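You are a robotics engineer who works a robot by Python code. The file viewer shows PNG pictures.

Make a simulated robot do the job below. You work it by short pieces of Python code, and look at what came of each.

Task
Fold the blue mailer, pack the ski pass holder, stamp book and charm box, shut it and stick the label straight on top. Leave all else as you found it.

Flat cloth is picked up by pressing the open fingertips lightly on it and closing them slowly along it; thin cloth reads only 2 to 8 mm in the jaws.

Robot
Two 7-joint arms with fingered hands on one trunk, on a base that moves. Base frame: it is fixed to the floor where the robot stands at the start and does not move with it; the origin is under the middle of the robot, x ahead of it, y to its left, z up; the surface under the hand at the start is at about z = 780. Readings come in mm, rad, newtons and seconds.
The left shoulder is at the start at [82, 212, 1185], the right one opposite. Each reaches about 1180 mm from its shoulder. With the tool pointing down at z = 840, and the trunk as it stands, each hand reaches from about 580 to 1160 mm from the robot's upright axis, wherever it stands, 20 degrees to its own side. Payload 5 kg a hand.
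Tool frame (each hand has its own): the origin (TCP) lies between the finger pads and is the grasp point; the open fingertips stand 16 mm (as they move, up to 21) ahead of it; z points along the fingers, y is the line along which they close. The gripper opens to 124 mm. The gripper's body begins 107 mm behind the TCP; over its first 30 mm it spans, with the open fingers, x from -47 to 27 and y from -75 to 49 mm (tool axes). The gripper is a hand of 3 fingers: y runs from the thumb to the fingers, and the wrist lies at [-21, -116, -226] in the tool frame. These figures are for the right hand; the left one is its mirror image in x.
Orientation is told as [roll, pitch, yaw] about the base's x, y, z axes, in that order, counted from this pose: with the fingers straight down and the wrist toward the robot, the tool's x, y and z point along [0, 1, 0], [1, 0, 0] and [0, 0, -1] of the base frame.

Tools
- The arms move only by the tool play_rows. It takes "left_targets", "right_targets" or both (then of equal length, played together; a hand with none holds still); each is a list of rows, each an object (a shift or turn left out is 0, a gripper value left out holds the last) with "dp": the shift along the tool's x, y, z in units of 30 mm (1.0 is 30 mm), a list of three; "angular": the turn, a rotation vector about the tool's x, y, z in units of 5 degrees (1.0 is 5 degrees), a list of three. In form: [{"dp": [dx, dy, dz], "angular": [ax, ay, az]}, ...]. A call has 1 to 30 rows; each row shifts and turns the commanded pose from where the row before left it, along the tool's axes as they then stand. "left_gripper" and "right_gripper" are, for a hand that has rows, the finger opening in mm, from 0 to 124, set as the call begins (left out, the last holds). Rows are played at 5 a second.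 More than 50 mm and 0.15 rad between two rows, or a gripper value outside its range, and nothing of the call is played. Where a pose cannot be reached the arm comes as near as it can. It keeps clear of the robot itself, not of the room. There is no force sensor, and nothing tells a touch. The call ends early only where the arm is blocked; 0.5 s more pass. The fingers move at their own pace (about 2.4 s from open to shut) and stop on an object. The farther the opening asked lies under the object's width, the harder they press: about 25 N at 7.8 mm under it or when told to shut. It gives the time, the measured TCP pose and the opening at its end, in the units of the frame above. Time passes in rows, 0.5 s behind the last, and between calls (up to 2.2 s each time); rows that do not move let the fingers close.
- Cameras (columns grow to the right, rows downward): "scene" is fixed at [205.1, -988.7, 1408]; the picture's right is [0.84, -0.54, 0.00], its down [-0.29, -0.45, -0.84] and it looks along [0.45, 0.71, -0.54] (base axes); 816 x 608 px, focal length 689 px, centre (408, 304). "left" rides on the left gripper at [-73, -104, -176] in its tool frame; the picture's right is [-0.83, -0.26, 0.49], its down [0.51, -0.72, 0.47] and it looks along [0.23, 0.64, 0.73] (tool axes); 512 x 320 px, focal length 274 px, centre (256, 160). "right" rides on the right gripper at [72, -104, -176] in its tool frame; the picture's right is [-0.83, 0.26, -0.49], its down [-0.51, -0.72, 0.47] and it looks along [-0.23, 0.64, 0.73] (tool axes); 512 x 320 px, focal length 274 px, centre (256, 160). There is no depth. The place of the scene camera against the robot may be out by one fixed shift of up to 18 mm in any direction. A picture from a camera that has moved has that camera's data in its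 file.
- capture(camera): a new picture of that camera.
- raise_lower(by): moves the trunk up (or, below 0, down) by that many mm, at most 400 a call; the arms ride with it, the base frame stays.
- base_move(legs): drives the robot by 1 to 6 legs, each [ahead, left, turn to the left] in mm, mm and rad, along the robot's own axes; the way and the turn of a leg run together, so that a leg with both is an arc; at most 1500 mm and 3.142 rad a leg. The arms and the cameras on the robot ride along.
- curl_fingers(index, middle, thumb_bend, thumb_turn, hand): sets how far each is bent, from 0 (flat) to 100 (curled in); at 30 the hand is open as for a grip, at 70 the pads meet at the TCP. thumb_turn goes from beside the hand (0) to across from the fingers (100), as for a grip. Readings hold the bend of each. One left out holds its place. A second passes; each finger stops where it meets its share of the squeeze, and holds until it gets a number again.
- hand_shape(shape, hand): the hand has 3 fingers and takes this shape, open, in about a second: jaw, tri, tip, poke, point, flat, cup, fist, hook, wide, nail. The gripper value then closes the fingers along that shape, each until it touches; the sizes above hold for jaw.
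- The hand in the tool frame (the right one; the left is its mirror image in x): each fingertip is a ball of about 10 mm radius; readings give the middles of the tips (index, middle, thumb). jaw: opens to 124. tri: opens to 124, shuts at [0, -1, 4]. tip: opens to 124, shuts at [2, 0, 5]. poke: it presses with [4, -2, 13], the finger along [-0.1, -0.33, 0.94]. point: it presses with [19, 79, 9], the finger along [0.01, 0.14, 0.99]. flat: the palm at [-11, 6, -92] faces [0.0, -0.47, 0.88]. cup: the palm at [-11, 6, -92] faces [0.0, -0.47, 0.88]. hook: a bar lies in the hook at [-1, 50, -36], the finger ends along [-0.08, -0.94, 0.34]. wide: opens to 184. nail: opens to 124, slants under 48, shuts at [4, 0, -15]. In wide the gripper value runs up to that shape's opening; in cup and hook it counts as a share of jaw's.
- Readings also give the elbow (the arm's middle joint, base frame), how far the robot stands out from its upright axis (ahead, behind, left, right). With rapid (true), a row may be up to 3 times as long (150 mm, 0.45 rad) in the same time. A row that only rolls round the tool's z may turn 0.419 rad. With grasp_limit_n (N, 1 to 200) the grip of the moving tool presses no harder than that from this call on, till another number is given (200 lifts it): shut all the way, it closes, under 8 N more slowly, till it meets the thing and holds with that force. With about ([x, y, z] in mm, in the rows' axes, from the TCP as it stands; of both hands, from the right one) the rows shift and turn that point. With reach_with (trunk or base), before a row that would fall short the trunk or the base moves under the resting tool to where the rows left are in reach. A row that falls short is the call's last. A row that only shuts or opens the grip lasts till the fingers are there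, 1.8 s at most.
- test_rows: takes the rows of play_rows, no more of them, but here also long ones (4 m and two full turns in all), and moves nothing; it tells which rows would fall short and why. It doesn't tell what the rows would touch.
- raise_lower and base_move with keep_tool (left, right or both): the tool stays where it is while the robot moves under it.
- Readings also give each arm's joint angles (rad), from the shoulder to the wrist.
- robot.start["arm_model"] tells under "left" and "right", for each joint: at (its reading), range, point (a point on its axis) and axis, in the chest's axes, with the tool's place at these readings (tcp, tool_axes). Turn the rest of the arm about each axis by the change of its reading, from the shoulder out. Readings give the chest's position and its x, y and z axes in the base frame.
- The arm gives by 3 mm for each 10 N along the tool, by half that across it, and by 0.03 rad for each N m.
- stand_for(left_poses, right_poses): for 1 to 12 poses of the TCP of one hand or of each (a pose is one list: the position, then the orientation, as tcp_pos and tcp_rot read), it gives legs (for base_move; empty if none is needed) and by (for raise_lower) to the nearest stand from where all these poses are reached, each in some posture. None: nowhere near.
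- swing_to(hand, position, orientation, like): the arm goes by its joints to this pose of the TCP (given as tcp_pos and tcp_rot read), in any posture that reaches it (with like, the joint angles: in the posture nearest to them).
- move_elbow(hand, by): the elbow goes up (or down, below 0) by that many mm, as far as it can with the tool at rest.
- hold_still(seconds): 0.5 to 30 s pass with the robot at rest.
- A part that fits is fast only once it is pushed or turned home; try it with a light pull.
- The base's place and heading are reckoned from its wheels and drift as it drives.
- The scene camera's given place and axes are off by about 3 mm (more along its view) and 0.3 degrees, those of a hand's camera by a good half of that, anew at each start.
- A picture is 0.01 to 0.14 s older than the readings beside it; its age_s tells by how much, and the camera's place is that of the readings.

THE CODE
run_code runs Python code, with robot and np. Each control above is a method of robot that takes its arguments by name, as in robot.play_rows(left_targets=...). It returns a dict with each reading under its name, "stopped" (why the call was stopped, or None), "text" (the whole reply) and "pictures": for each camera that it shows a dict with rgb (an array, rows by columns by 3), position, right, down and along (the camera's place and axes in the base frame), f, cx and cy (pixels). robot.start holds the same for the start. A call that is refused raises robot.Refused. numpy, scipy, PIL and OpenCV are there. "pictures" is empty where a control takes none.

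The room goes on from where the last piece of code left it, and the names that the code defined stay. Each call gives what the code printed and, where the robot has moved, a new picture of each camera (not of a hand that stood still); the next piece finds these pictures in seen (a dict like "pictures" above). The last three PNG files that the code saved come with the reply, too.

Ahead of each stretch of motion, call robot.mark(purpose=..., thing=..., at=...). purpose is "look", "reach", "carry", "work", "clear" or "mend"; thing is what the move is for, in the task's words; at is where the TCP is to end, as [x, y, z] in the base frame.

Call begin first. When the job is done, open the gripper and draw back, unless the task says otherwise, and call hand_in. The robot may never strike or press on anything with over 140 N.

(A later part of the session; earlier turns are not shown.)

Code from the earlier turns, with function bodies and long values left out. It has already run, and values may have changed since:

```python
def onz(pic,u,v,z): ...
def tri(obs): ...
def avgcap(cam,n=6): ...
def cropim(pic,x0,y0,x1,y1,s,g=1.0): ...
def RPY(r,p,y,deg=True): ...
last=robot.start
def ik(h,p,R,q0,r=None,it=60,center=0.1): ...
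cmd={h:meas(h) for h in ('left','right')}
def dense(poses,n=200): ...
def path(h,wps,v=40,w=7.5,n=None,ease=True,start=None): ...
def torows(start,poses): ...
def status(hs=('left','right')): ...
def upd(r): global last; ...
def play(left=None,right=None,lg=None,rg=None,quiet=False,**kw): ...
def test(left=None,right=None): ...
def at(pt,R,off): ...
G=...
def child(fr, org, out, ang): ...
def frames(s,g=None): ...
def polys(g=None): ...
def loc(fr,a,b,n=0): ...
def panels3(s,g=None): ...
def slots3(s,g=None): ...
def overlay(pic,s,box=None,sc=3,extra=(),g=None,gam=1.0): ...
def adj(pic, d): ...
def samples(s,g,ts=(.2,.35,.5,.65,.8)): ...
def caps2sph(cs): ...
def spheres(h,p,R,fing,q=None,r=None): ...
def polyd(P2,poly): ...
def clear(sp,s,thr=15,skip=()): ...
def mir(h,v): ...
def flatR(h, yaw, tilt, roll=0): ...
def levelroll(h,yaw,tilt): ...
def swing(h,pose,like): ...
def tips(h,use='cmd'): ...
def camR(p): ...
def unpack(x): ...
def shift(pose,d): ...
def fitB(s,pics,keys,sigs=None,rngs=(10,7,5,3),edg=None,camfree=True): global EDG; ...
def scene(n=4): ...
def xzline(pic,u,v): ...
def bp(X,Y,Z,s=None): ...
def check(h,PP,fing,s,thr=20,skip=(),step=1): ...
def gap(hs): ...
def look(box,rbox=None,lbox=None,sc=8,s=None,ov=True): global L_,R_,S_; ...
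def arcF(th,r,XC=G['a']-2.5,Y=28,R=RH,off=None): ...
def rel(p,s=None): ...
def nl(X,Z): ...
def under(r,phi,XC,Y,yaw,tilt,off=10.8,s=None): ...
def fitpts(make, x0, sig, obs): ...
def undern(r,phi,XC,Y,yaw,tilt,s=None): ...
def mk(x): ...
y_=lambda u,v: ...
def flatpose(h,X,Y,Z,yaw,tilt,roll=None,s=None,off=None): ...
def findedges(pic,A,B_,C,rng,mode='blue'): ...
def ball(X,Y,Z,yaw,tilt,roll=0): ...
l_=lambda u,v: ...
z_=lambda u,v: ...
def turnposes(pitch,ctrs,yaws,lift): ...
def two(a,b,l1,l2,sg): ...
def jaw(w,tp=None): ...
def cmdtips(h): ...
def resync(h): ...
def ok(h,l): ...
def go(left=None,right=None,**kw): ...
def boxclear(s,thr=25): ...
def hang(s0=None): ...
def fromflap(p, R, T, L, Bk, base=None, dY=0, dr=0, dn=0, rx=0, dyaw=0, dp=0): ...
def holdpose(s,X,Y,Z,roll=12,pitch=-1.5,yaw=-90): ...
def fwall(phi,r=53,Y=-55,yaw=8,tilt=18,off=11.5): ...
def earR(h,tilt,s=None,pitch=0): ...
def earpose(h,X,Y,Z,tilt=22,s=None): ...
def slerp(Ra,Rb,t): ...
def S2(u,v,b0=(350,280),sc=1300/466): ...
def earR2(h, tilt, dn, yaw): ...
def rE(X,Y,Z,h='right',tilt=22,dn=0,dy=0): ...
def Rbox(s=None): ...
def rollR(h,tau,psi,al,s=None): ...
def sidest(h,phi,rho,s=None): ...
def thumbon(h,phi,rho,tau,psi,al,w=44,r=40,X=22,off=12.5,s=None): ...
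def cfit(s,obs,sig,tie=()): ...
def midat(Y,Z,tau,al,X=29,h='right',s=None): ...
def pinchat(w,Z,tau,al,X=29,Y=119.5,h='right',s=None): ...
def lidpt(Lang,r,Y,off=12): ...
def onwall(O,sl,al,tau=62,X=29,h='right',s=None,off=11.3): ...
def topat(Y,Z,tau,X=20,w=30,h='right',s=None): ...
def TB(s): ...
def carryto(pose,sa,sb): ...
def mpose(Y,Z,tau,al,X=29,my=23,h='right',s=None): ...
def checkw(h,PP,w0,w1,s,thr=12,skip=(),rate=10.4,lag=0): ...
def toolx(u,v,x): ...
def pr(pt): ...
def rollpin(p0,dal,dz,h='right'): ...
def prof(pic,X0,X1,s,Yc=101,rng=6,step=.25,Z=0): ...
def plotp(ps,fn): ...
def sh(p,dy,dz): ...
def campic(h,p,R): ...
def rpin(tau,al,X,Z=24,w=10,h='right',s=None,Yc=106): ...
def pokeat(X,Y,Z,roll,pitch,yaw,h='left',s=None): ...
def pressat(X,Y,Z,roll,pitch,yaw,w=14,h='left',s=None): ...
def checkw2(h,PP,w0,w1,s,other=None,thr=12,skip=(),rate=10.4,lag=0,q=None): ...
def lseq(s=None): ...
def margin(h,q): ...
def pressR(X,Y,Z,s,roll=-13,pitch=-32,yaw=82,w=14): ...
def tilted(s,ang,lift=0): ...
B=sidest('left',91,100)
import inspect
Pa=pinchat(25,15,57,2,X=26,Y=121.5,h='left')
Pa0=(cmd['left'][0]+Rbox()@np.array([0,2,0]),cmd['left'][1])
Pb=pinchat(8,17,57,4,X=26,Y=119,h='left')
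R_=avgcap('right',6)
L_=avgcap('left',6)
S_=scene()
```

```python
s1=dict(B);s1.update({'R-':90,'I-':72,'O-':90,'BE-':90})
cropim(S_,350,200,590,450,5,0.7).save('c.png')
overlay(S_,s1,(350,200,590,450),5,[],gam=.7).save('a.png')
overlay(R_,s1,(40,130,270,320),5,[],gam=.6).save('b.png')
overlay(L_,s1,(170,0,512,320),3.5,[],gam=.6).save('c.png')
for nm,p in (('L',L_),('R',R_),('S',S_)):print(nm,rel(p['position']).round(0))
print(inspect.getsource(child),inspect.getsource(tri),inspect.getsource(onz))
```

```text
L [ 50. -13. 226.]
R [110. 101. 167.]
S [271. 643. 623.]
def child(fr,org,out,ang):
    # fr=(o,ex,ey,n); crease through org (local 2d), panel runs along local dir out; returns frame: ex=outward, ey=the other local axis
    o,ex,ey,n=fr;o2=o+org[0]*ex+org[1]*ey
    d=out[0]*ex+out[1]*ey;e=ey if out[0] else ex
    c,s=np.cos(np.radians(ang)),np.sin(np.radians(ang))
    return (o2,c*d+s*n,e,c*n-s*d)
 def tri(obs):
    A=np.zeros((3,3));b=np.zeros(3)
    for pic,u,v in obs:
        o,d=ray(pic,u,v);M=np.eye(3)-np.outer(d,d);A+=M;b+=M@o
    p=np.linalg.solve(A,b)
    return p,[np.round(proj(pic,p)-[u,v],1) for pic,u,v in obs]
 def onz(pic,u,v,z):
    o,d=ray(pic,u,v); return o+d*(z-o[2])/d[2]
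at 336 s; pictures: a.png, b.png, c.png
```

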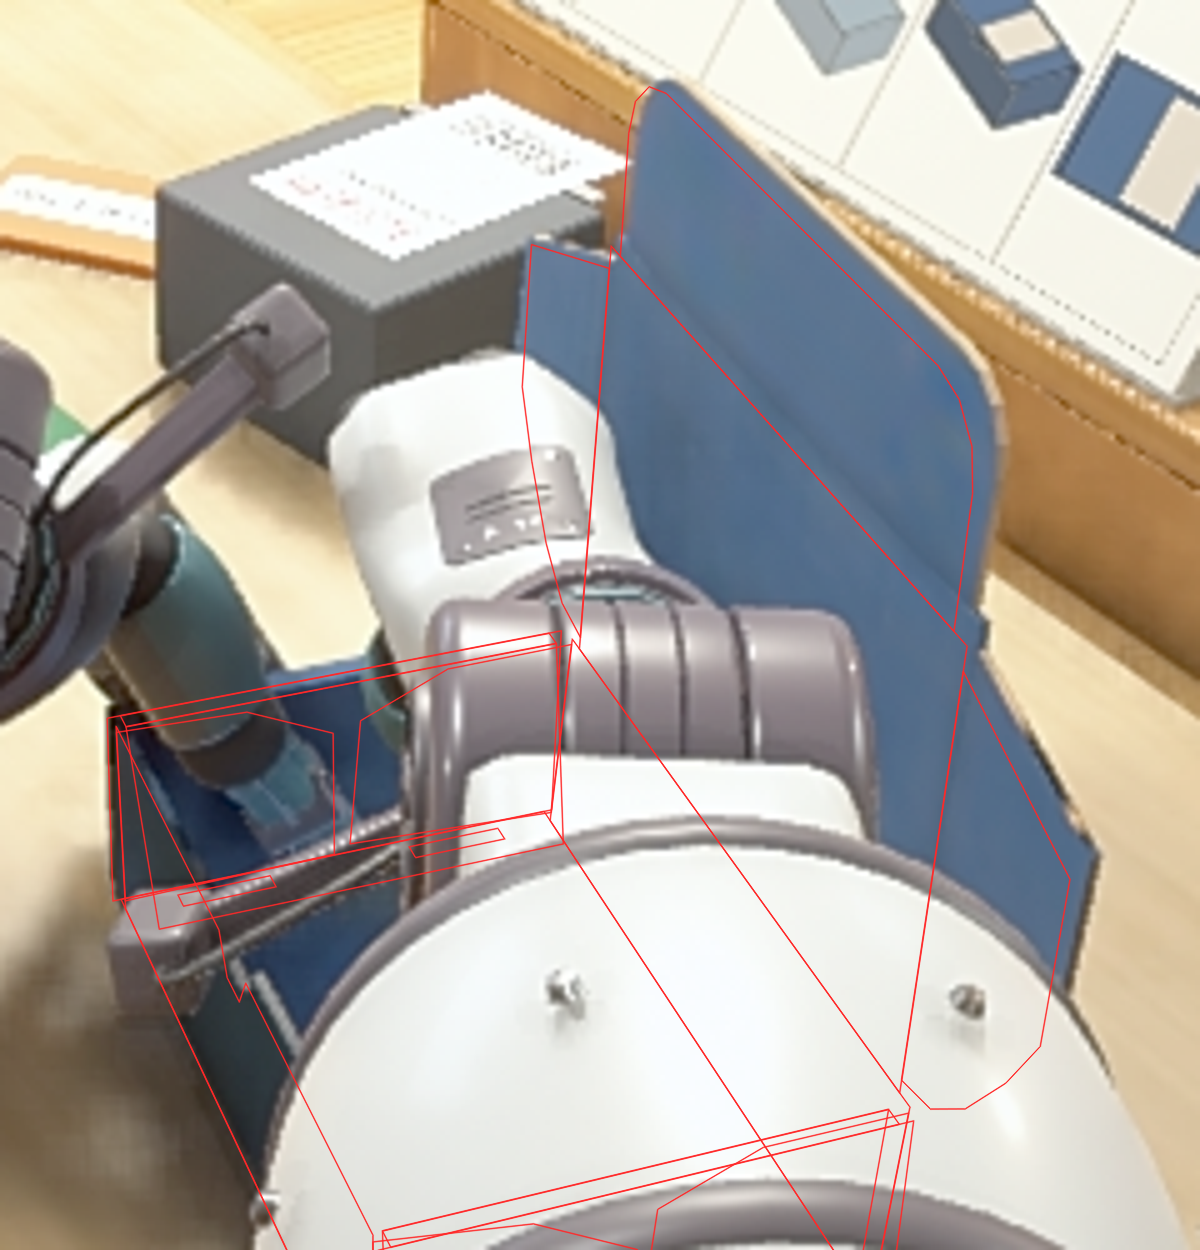

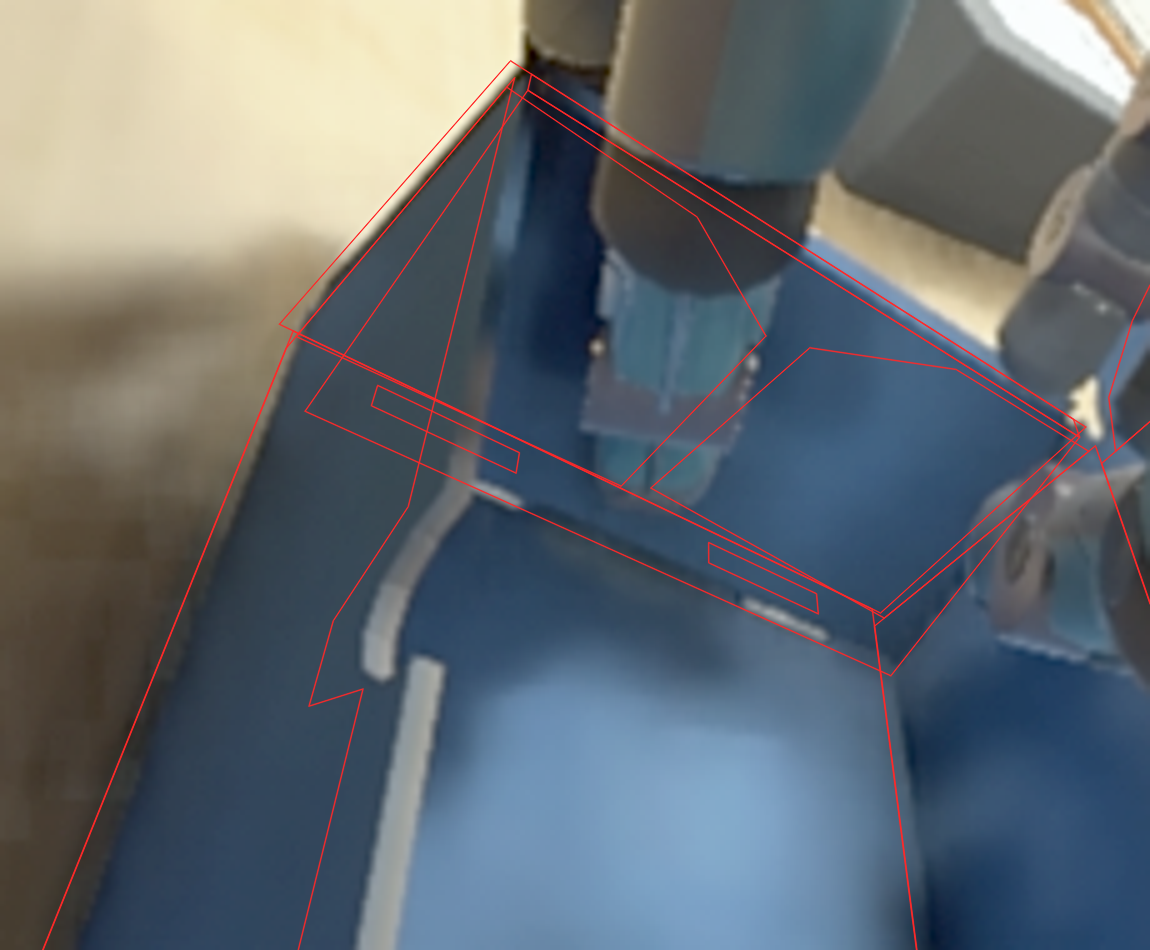

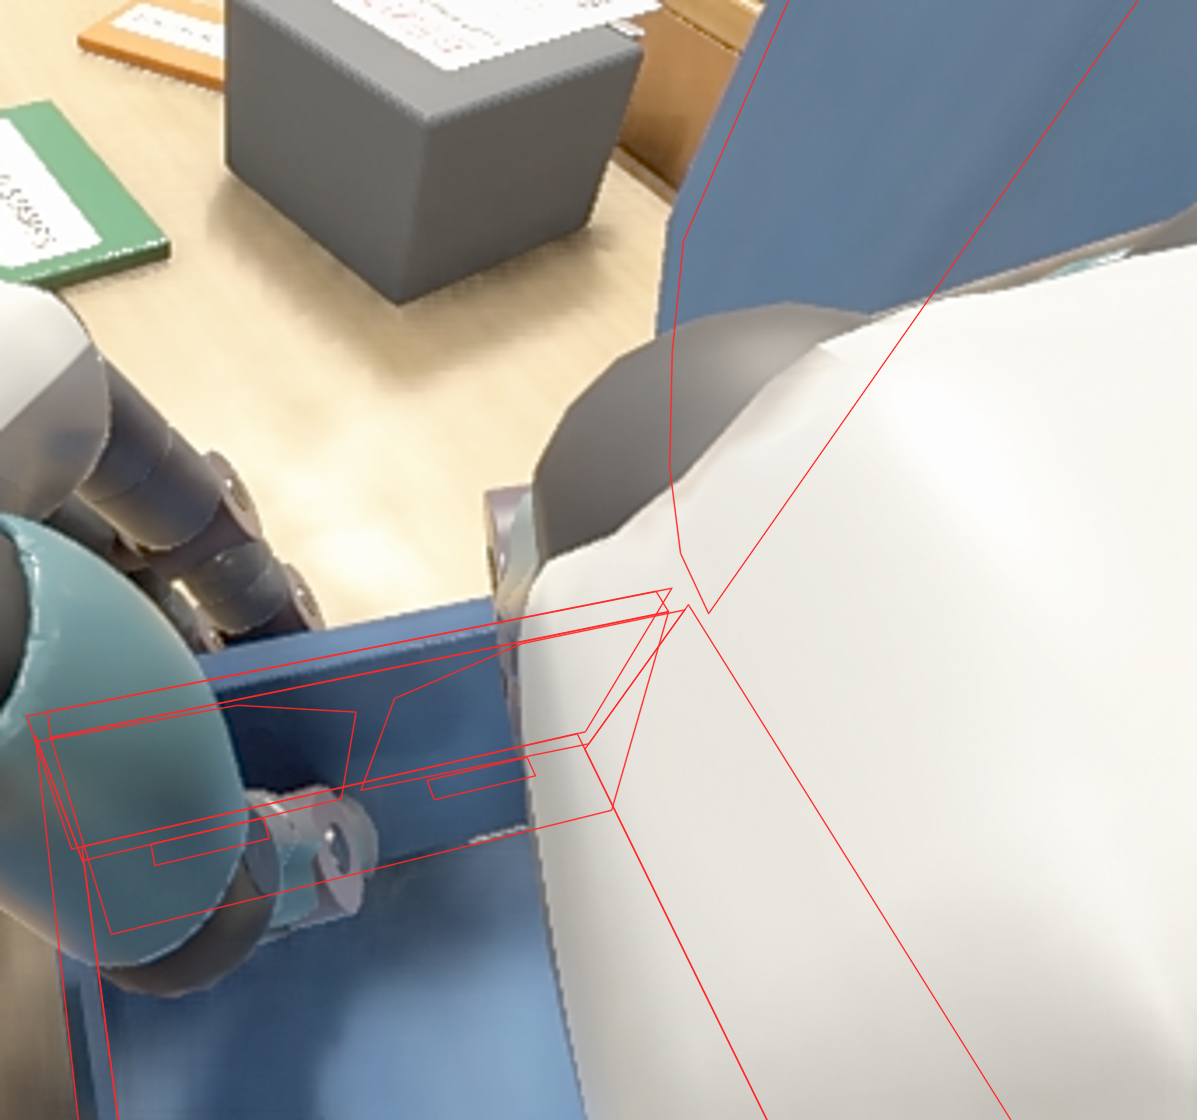

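```python
g=G
obs=[(S_,(350,200),5,[('L',g['ld'],g['lw'],985,620),('L',g['ld'],-g['lw'],622,238),('W+',g['wl'],g['w2'],1097,852),('W-',g['wl'],g['w2'],530,238),('F',g['hf'],11,256,973),('O-',g['ho'],g['so'],110,708)]),
     (R_,(40,130),5,[('F',g['hf'],11,426,662),('F',g['hf'],-g['bw'],528,76),('F',0,-g['bw'],325,292)])]
s2=cfit(s1,obs,dict(x=8,y=8,z=2,yaw=4,rx=4,ry=2,L=3,F=1.5,B=1.5))
for X,Y in ((65,109),(65,-109),(-65,109),(-65,-109)):print(X,Y,(bp(X,Y,0,s2)[2]-788.3).round(1))
pt,e=tri([(R_,90+595/6,130+722/6),(L_,170+940/7,150+634/7)]);print(rel(pt,s2).round(1),e)
for t in tips('left','meas'):print(rel(t,s2).round(1))
overlay(R_,s2,(40,130,270,320),5,[],gam=.6).save('b.png')
overlay(L_,s2,(170,0,512,320),3.5,[],gam=.6).save('c.png')
```

```text
{'x': 631.4, 'y': -406.5, 'z': 786.8, 'yaw': -192.2, 'rx': 0.0, 'ry': -0.5, 'L': 2.3, 'F': 88.7, 'B': 86.5} err [1.  1.1 0.5 0.8 1.3 0.7 0.2 0.5 9.8]
65 109 -0.8
65 -109 -0.9
-65 109 -2.1
-65 -109 -2.1
[-19.9 -77.2   9.9] [array([-0.,  0.]), array([ 0., -0.])]
[   9.9 -114.7   33.5]
[  29.3 -115.4   19.4]
[ 17.  -80.3  33. ]
at 336 s; pictures: b.png, c.png
```

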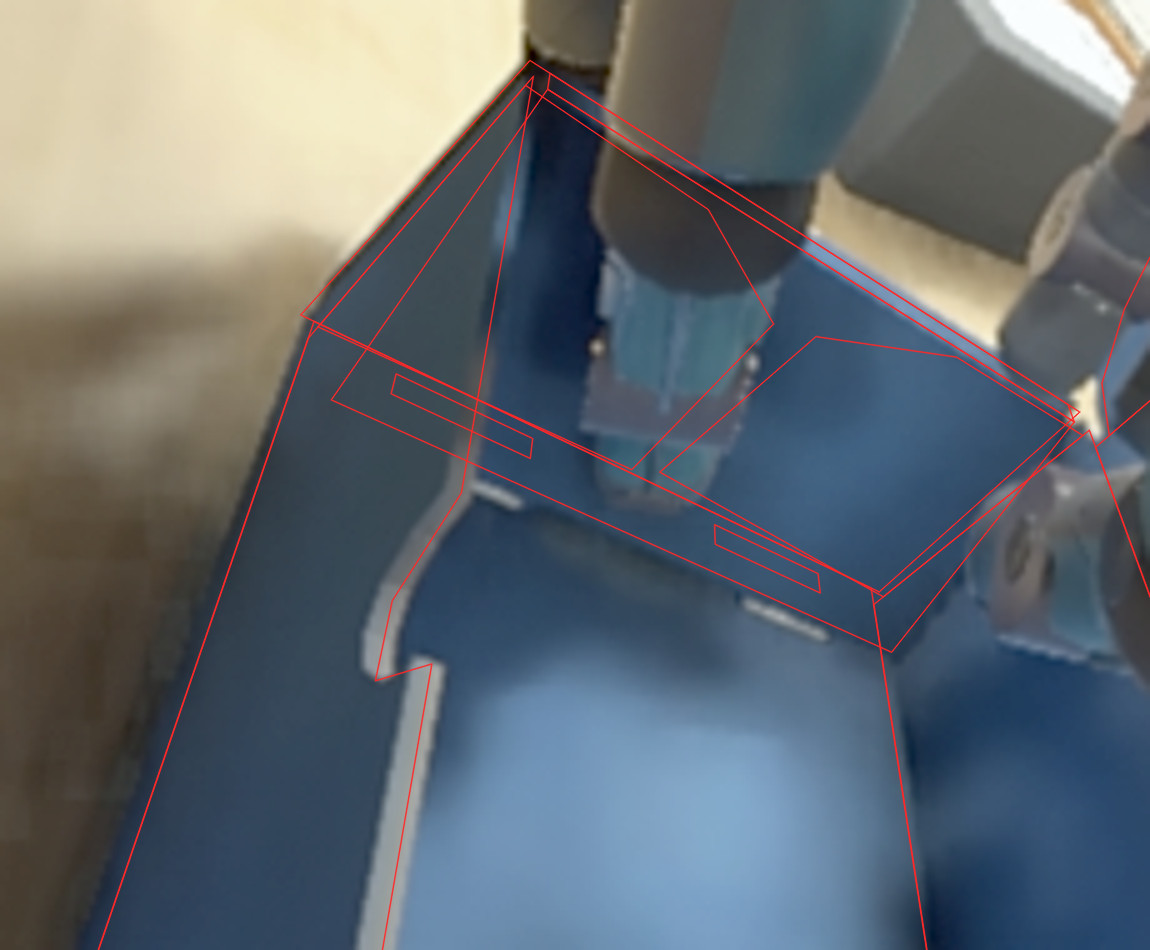

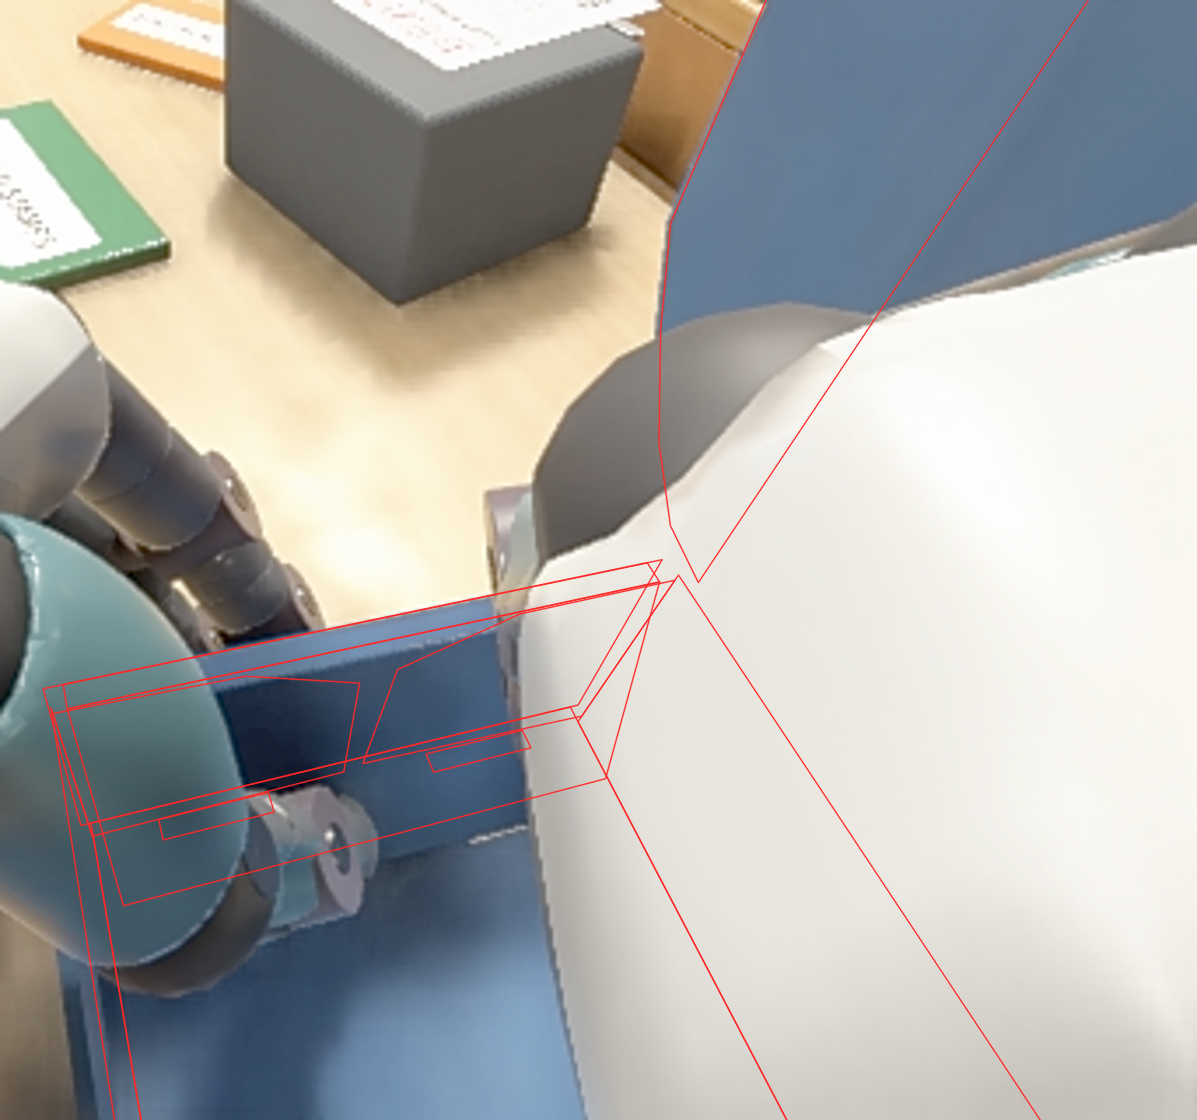

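```python
B.update(x=631.0,y=-407.0,yaw=-192.3,F=88.7,B=86.5);B.update({'R-':90,'I-':70,'O-':90,'BE-':90})
qL=np.array(last['left_joint angles']);qR=np.array(last['right_joint angles'])
Lnow=spheres('left',*cmd['left'],jaw(16),qL)
def thumbat(X,Y,Z,roll,pitch,yaw,w=14,h='right',s=None): return at(bp(X,Y,Z,s),RPY(roll,pitch,yaw+(s or B)['yaw']+180),mir(h,np.array([0,-w/2-10.5,3])))
print([rel(t).round(0) for t in tips('right','meas')])
for X,Y,roll,pitch in ((-10,-10,-13,-32),(-10,-10,-13,-22),(-10,0,-10,-22),(-12,-20,-10,-22),(-12,-20,-10,-15)):
    P_=thumbat(X,Y,14,roll,pitch,82);q,e=ik('right',*P_,qR,center=.02,it=60);sp=spheres('right',*P_,jaw(14),q)
    print((X,Y,roll,pitch),round(e,1),q.round(2),gap([sp,Lnow]),clear(sp,B,18,('mat','table')))
```

```text
[array([-13., -65.,  96.]), array([-36., -57., 100.]), array([-16., -32.,  80.])]
(-10, -10, -13, -32) 0.0 [ 1.6  0.8 -1.4  1.7  1.6 -0.2 -0.6] (23.6, 'index', 'thumb') {('thumb', 'base'): 4.0, ('wrist', 'R+'): 17.9}
(-10, -10, -13, -22) 0.0 [ 1.7  0.7 -1.4  1.7  1.3 -0.4 -0.3] (15.7, 'palm', 'thumb') {('index', 'base'): 14.3, ('thumb', 'base'): 4.0}
(-10, 0, -10, -22) 0.0 [ 1.7  0.8 -1.4  1.7  1.5 -0.4 -0.5] (25.4, 'index', 'thumb') {('index', 'base'): 14.7, ('thumb', 'base'): 4.0}
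(-12, -20, -10, -22) 0.0 [ 1.7  0.7 -1.4  1.7  1.4 -0.5 -0.4] (15.1, 'index', 'thumb') {('index', 'base'): 14.7, ('thumb', 'base'): 4.0}
(-12, -20, -10, -15) 0.0 [ 1.7  0.7 -1.4  1.7  1.4 -0.6 -0.3] (11.4, 'palm', 'thumb') {('index', 'base'): 10.6, ('middle', 'base'): 14.2, ('thumb', 'base'): 4.0, ('middle', 'I-'): 16.4}
at 336 s; pictures: none, as the robot has not moved
```

```python
Ph=thumbat(-10,-8,12,-13,-31,82)
PPr=path('right',[thumbat(-11,-12,55,-13,-31,82),thumbat(-10,-8,24,-13,-31,82)],v=22)+path('right',[Ph],n=2,start=thumbat(-10,-8,24,-13,-31,82))
checkw2('right',PPr,14,14,B,other=Lnow,thr=10)
robot.mark(purpose='mend',thing='floor of the blue mailer, held while the left inner wall is freed',at=Ph[0].tolist())
go(right=PPr)
print([rel(t).round(1) for t in tips('right','meas')])
look(None,(0,0,512,320),(150,80,450,320))
```

```text
4 [ 646.5 -388.4  817.8] 14 0.0 {('thumb', 'base'): 8.0, ('thumb', 'mat'): 8.5} (24.5, 'index', 'thumb')
5 [ 646.5 -388.4  811.8] 14 0.0 {('thumb', 'base'): 2.0, ('thumb', 'mat'): 2.5} (24.2, 'index', 'thumb')
right tcp [ 647.5 -387.8  815.2] rpy [-12.8 -31.2  69.9] | off cmd [1.  0.6 3.4] [0.2 0.1 0.3] | open 13.6 wide [66.0, 66.0, 66.0, 100.0]
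   tips [[8.7, 17.6, 4.9], [-15.7, 17.1, 4.2], [-0.9, -15.4, 2.8]] -> [[646.9, -367.9, 818.6], [667.9, -379.3, 823.5], [644.8, -399.5, 805.1]] q [1.716, 0.785, -1.541, 1.717, 1.648, -0.176, -0.616] elbow [271.3, -914.2, 1048.0]
[array([ -7.2, -41.6,  30.3]), array([-30.1, -34.9,  35.2]), array([-11.9, -10.3,  16.8])]
at 338 s; pictures: scene, right, left, b.png, c.png
```

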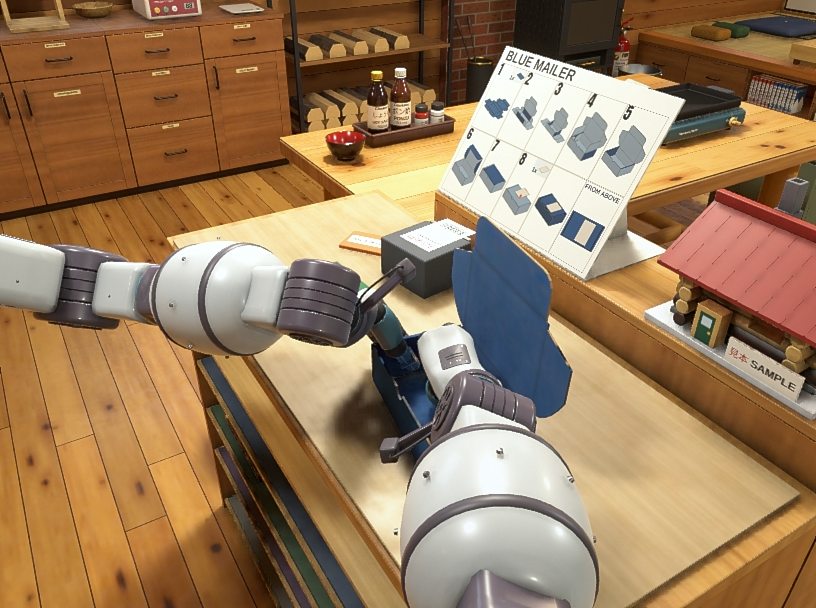

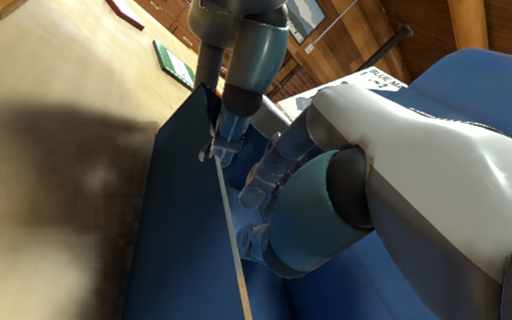

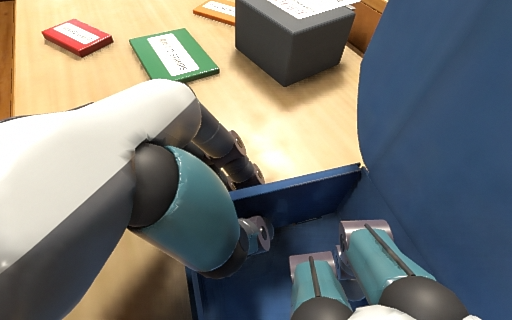

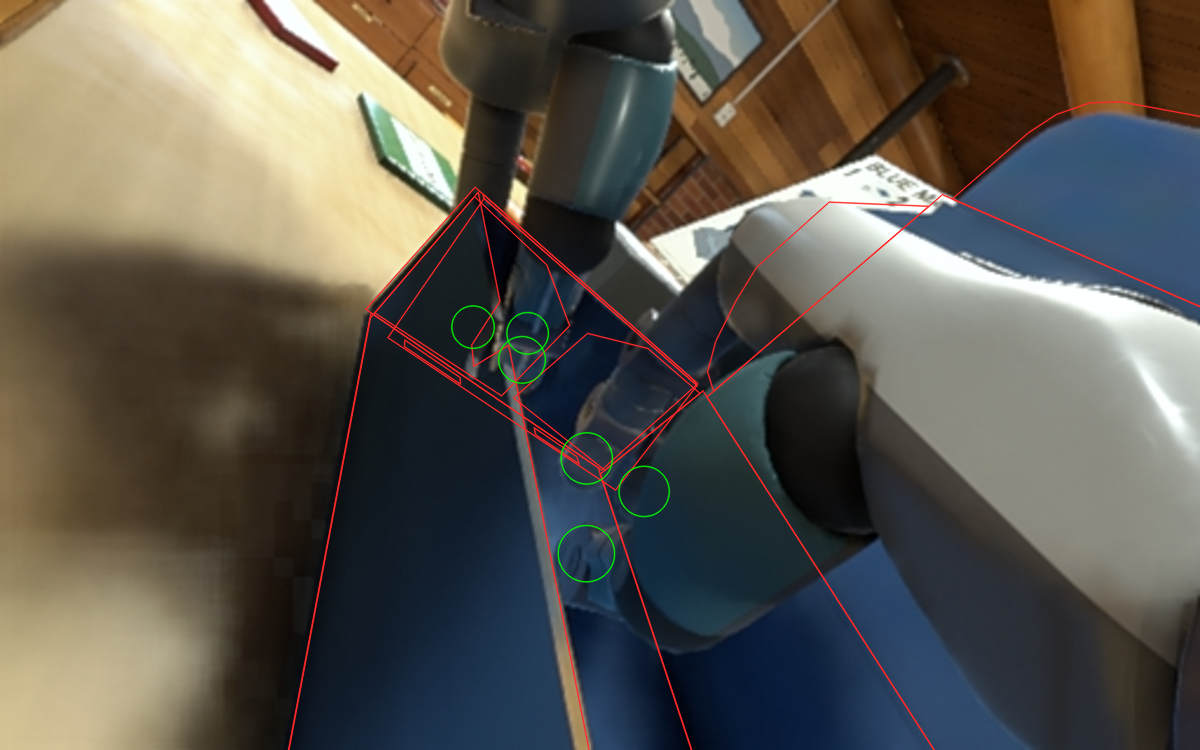

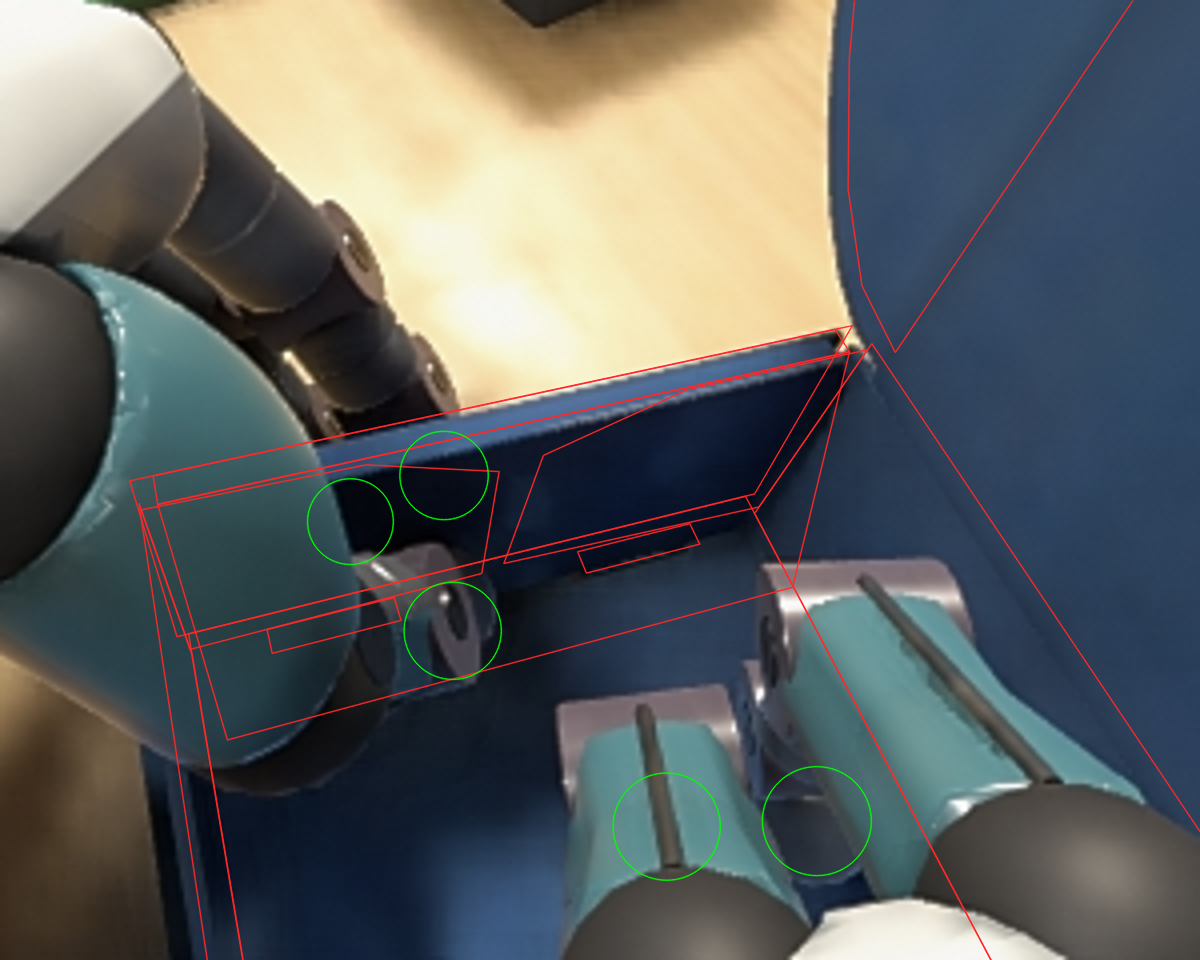

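```python
status()
print([rel(t).round(1) for t in tips('left','meas')])
L_=avgcap('left',8)
cropim(L_,225,140,385,280,7,0.5).save('a.png')
overlay(L_,dict(B,**{'I-':90}),(225,140,385,280),7,[],gam=.5).save('b.png')
```

```text
left tcp [ 634.  -306.2  819.2] rpy [-33.    3.8  76.3] | off cmd [-0.1 -0.4  0.4] [ 0.2 -0.1 -0.1] | open 19.1 wide [66.0, 65.0, 64.0, 100.0]
   tips [[-7.8, 16.6, 4.1], [15.4, 18.4, 4.5], [-0.5, -15.5, 1.9]] -> [[646.5, -292.1, 818.9], [628.0, -286.7, 805.9], [631.7, -321.7, 818.9]] q [1.353, 0.452, -1.038, 1.88, 0.12, -1.951, 2.405] elbow [270.3, 4.2, 892.4]
right tcp [ 647.5 -387.8  815.2] rpy [-12.8 -31.2  69.9] | off cmd [1.  0.6 3.4] [0.2 0.1 0.3] | open 13.6 wide [66.0, 66.0, 66.0, 100.0]
   tips [[8.7, 17.6, 4.9], [-15.7, 17.1, 4.2], [-0.9, -15.4, 2.8]] -> [[646.9, -367.9, 818.6], [667.9, -379.3, 823.5], [644.8, -399.5, 805.1]] q [1.716, 0.785, -1.541, 1.717, 1.648, -0.176, -0.616] elbow [271.3, -914.2, 1048.0]
[array([   9.4, -115.5,   30.6]), array([  28.6, -116.9,   17.6]), array([ 17.5, -83.5,  30.6])]
at 338 s; pictures: a.png, b.png
```

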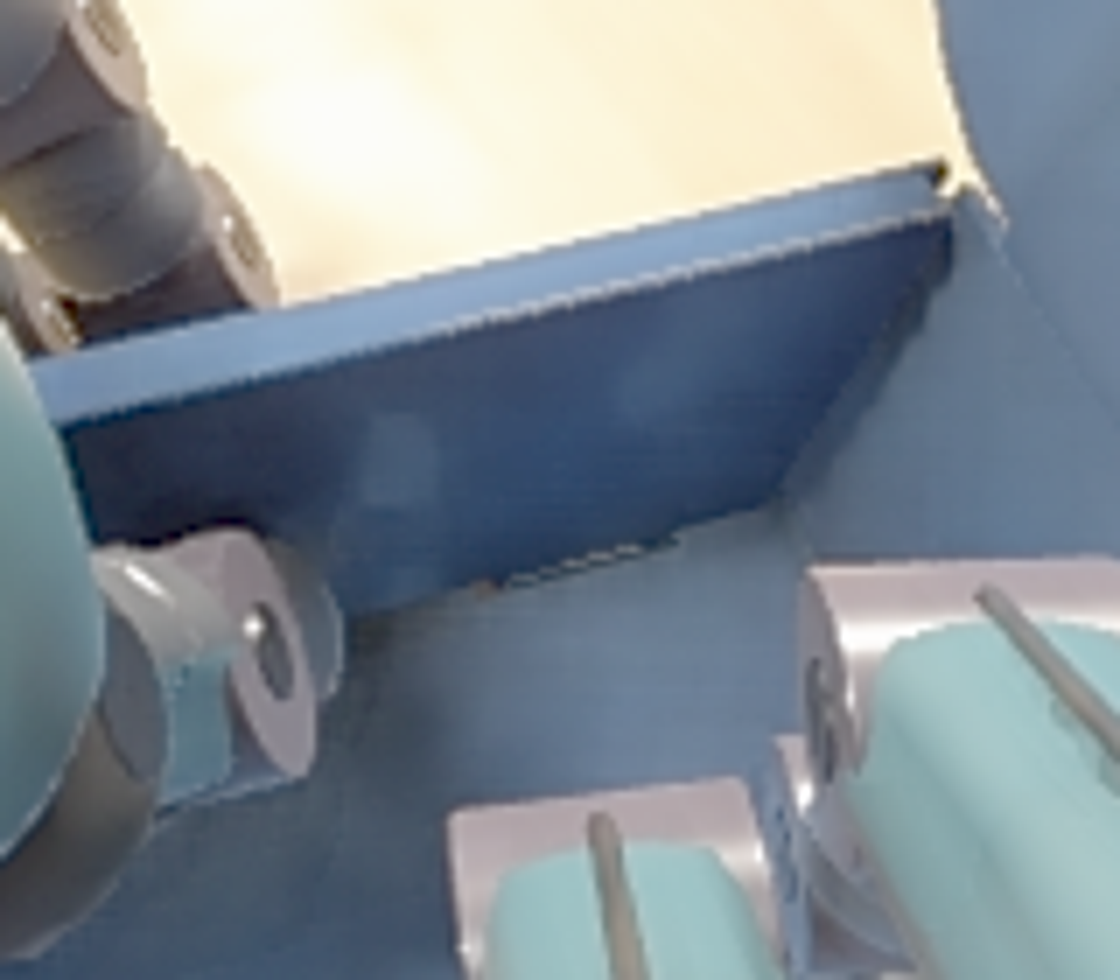

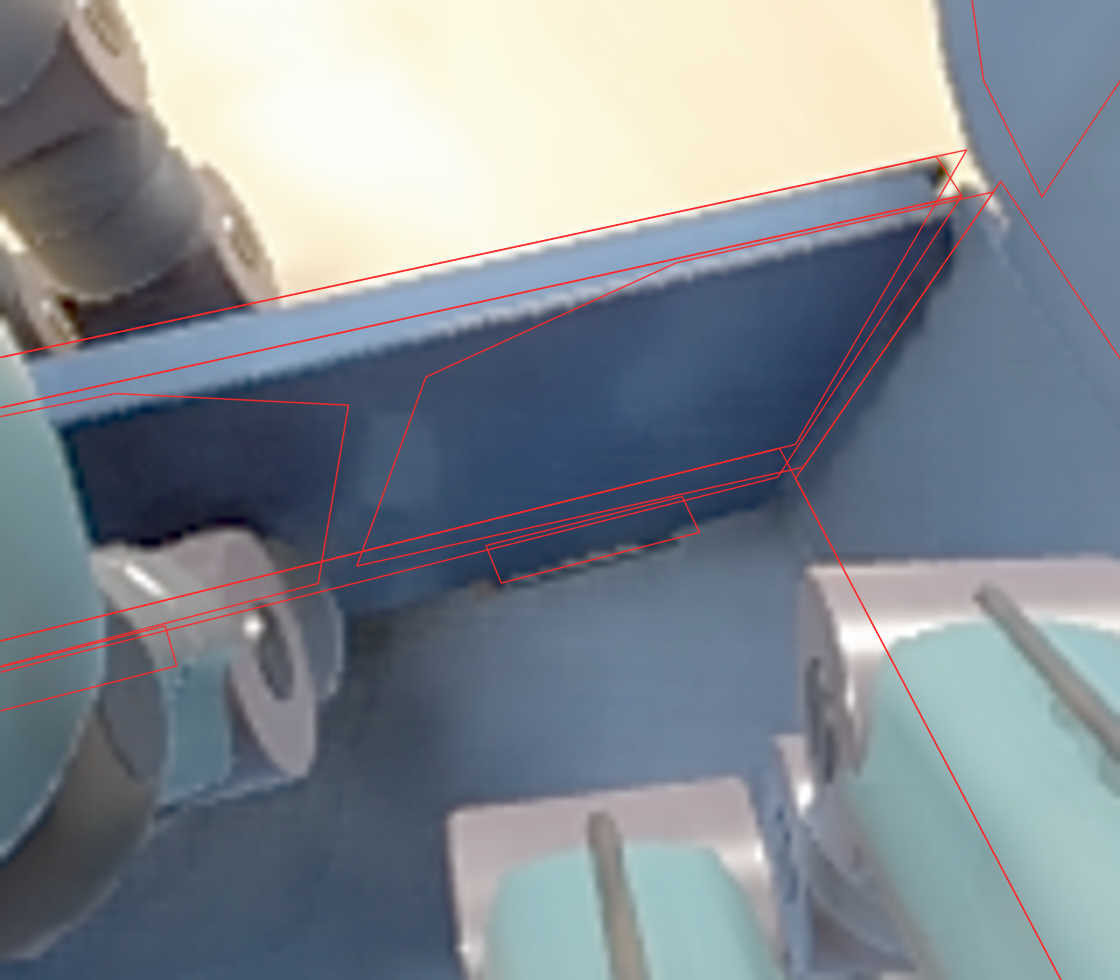

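```python
r=robot.capture(camera='left');print(r['text'][:900])
try:
    upd(r);status()
except Exception as e:print(e)
S_=scene();R_=avgcap('right',4)
s1=dict(B,**{'I-':90})
overlay(S_,s1,(350,200,590,450),5,[],gam=.7).save('a.png')
overlay(R_,s1,(110,60,330,320),4.5,[],gam=.5).save('b.png')
```

```text
taken
left tcp [ 634.  -306.2  819.2] rpy [-33.    3.8  76.3] | off cmd [-0.1 -0.4  0.4] [ 0.2 -0.1 -0.1] | open 19.1 wide [66.0, 65.0, 64.0, 100.0]
   tips [[-7.8, 16.6, 4.1], [15.4, 18.4, 4.5], [-0.5, -15.5, 1.9]] -> [[646.5, -292.1, 818.9], [628.0, -286.7, 805.9], [631.7, -321.7, 818.9]] q [1.353, 0.452, -1.038, 1.88, 0.12, -1.951, 2.405] elbow [270.3, 4.2, 892.4]
right tcp [ 647.5 -387.8  815.2] rpy [-12.8 -31.2  69.9] | off cmd [1.  0.6 3.4] [0.2 0.1 0.3] | open 13.6 wide [66.0, 66.0, 66.0, 100.0]
   tips [[8.7, 17.6, 4.9], [-15.7, 17.1, 4.2], [-0.9, -15.4, 2.8]] -> [[646.9, -367.9, 818.6], [667.9, -379.3, 823.5], [644.8, -399.5, 805.1]] q [1.716, 0.785, -1.541, 1.717, 1.648, -0.176, -0.616] elbow [271.3, -914.2, 1048.0]
at 338 s; pictures: a.png, b.png
```

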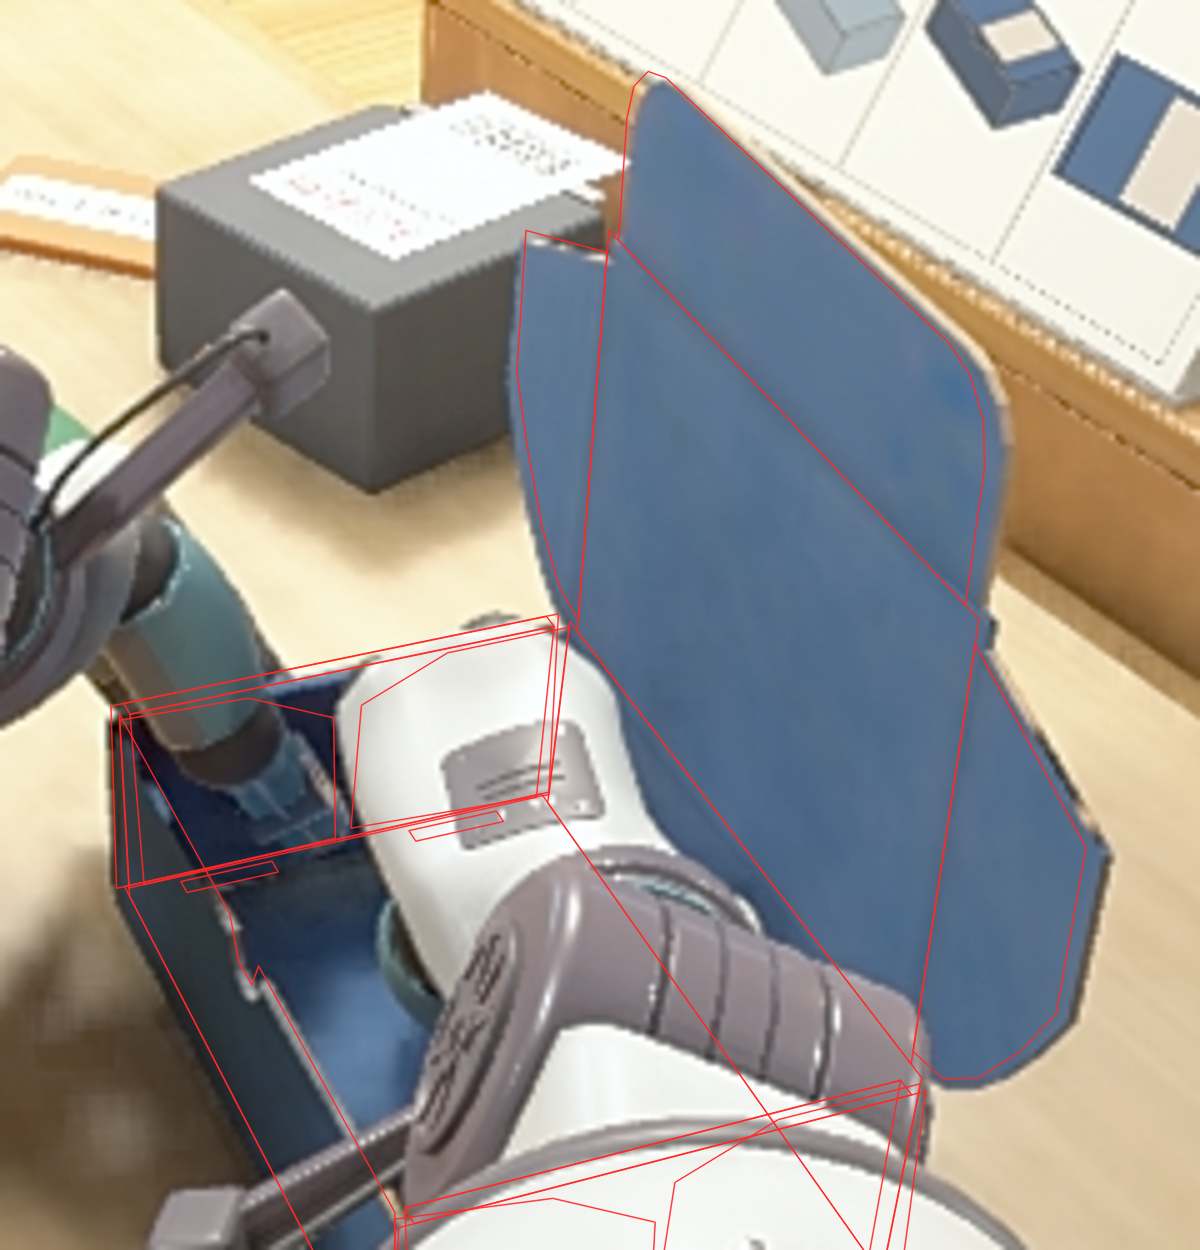

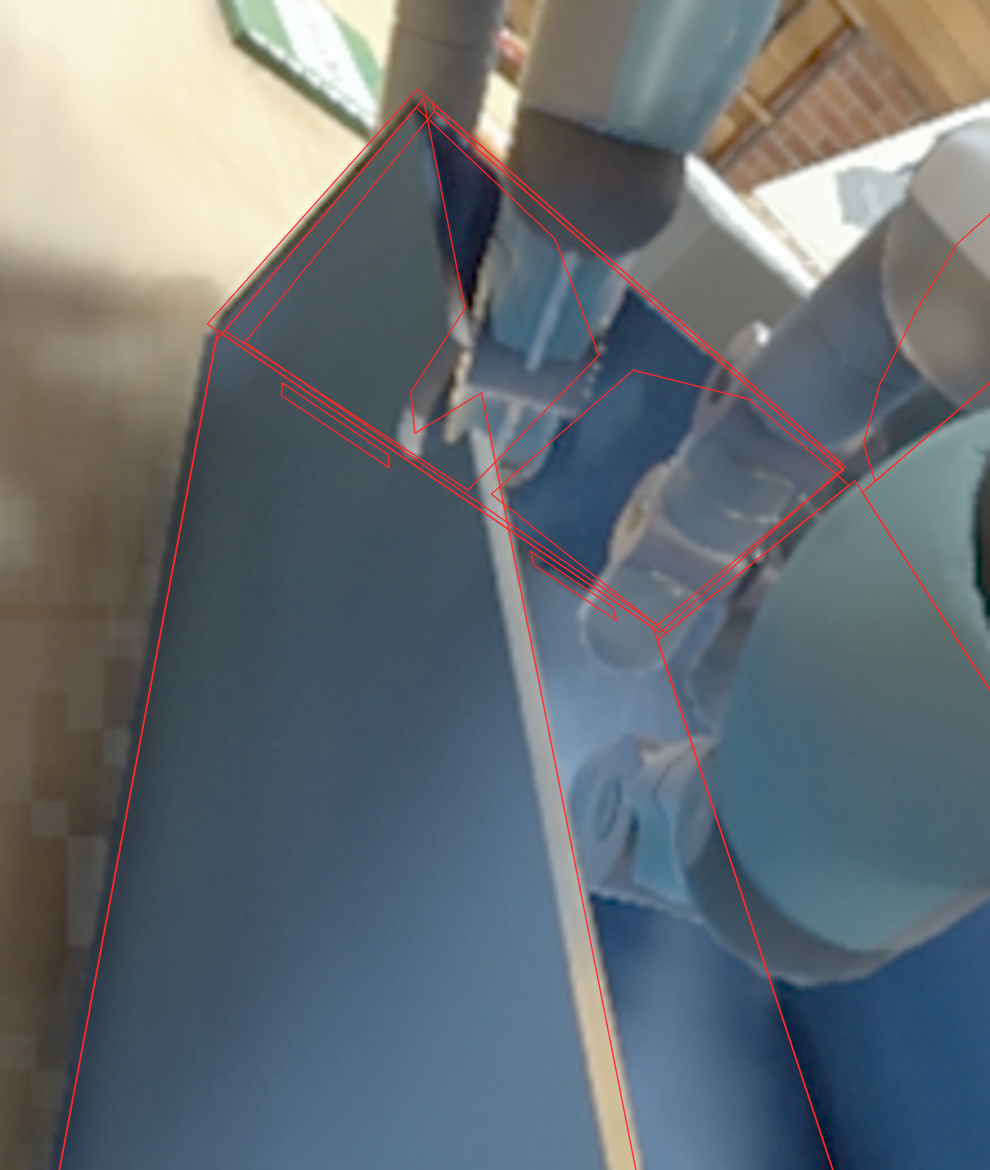

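```python
obs=[(S_,(350,200),5,[('L',g['ld'],g['lw'],992,622),('L',g['ld'],-g['lw'],618,240),('W+',g['wl'],g['w2'],1110,850),('W-',g['wl'],g['w2'],528,238),('F',g['hf'],11,263,987),('O-',g['ho'],g['so'],108,715)]),
     (R_,(110,60),4.5,[('F',g['hf'],11,478,425),('F',g['hf'],-g['bw'],420,108)]),
     (L_,(225,140),7,[('O-',g['ho'],-g['so'],945,168),('B',g['hb'],-g['bw'],965,192)])]
s2=cfit(s1,obs,dict(x=8,y=8,yaw=4,L=3,F=1.5,B=1.5))
B.update({k:s2[k] for k in('x','y','yaw','L','F','B')});B['I-']=90
overlay(L_,B,(225,140,385,280),7,[],gam=.5).save('b.png')
Lnow=spheres('left',*cmd['left'],jaw(8),qL)
hov=pressR(-18,-103.5,88,B)
PPr=path('right',[thumbat(-12,-12,45,-13,-31,82),pressR(-18,-75,88,B),hov],v=25)
qq=checkw2('right',PPr,14,14,B,other=Lnow,thr=10)
qq=checkw2('right',[pressR(-18,-103.5,74,B)],14,14,B,other=Lnow,thr=10,q=qq)
print(len(PPr))
```

```text
{'x': 628.7, 'y': -410.2, 'yaw': -191.3, 'L': -1.9, 'F': 90.7, 'B': 88.3} err [1.8 1.3 0.3 0.8 2.  0.9 3.  2.  0.3 2.6]
5 [ 667.6 -331.4  872.6] 14 0.0 {} (17.6, 'cam', 'wrist')
0 [ 667.6 -331.4  858.6] 14 0.0 {('index', 'BE-'): 7.0, ('middle', 'BE-'): 8.4, ('index', 'O-'): 1.5, ('middle', 'O-'): 8.4, ('index', 'R-'): -1.6, ('middle', 'R-'): 4.0, ('index', 'I-'): 0.0, ('middle', 'I-'): 4.9} (23.8, 'palm', 'thumb')
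6
at 338 s; pictures: b.png
```

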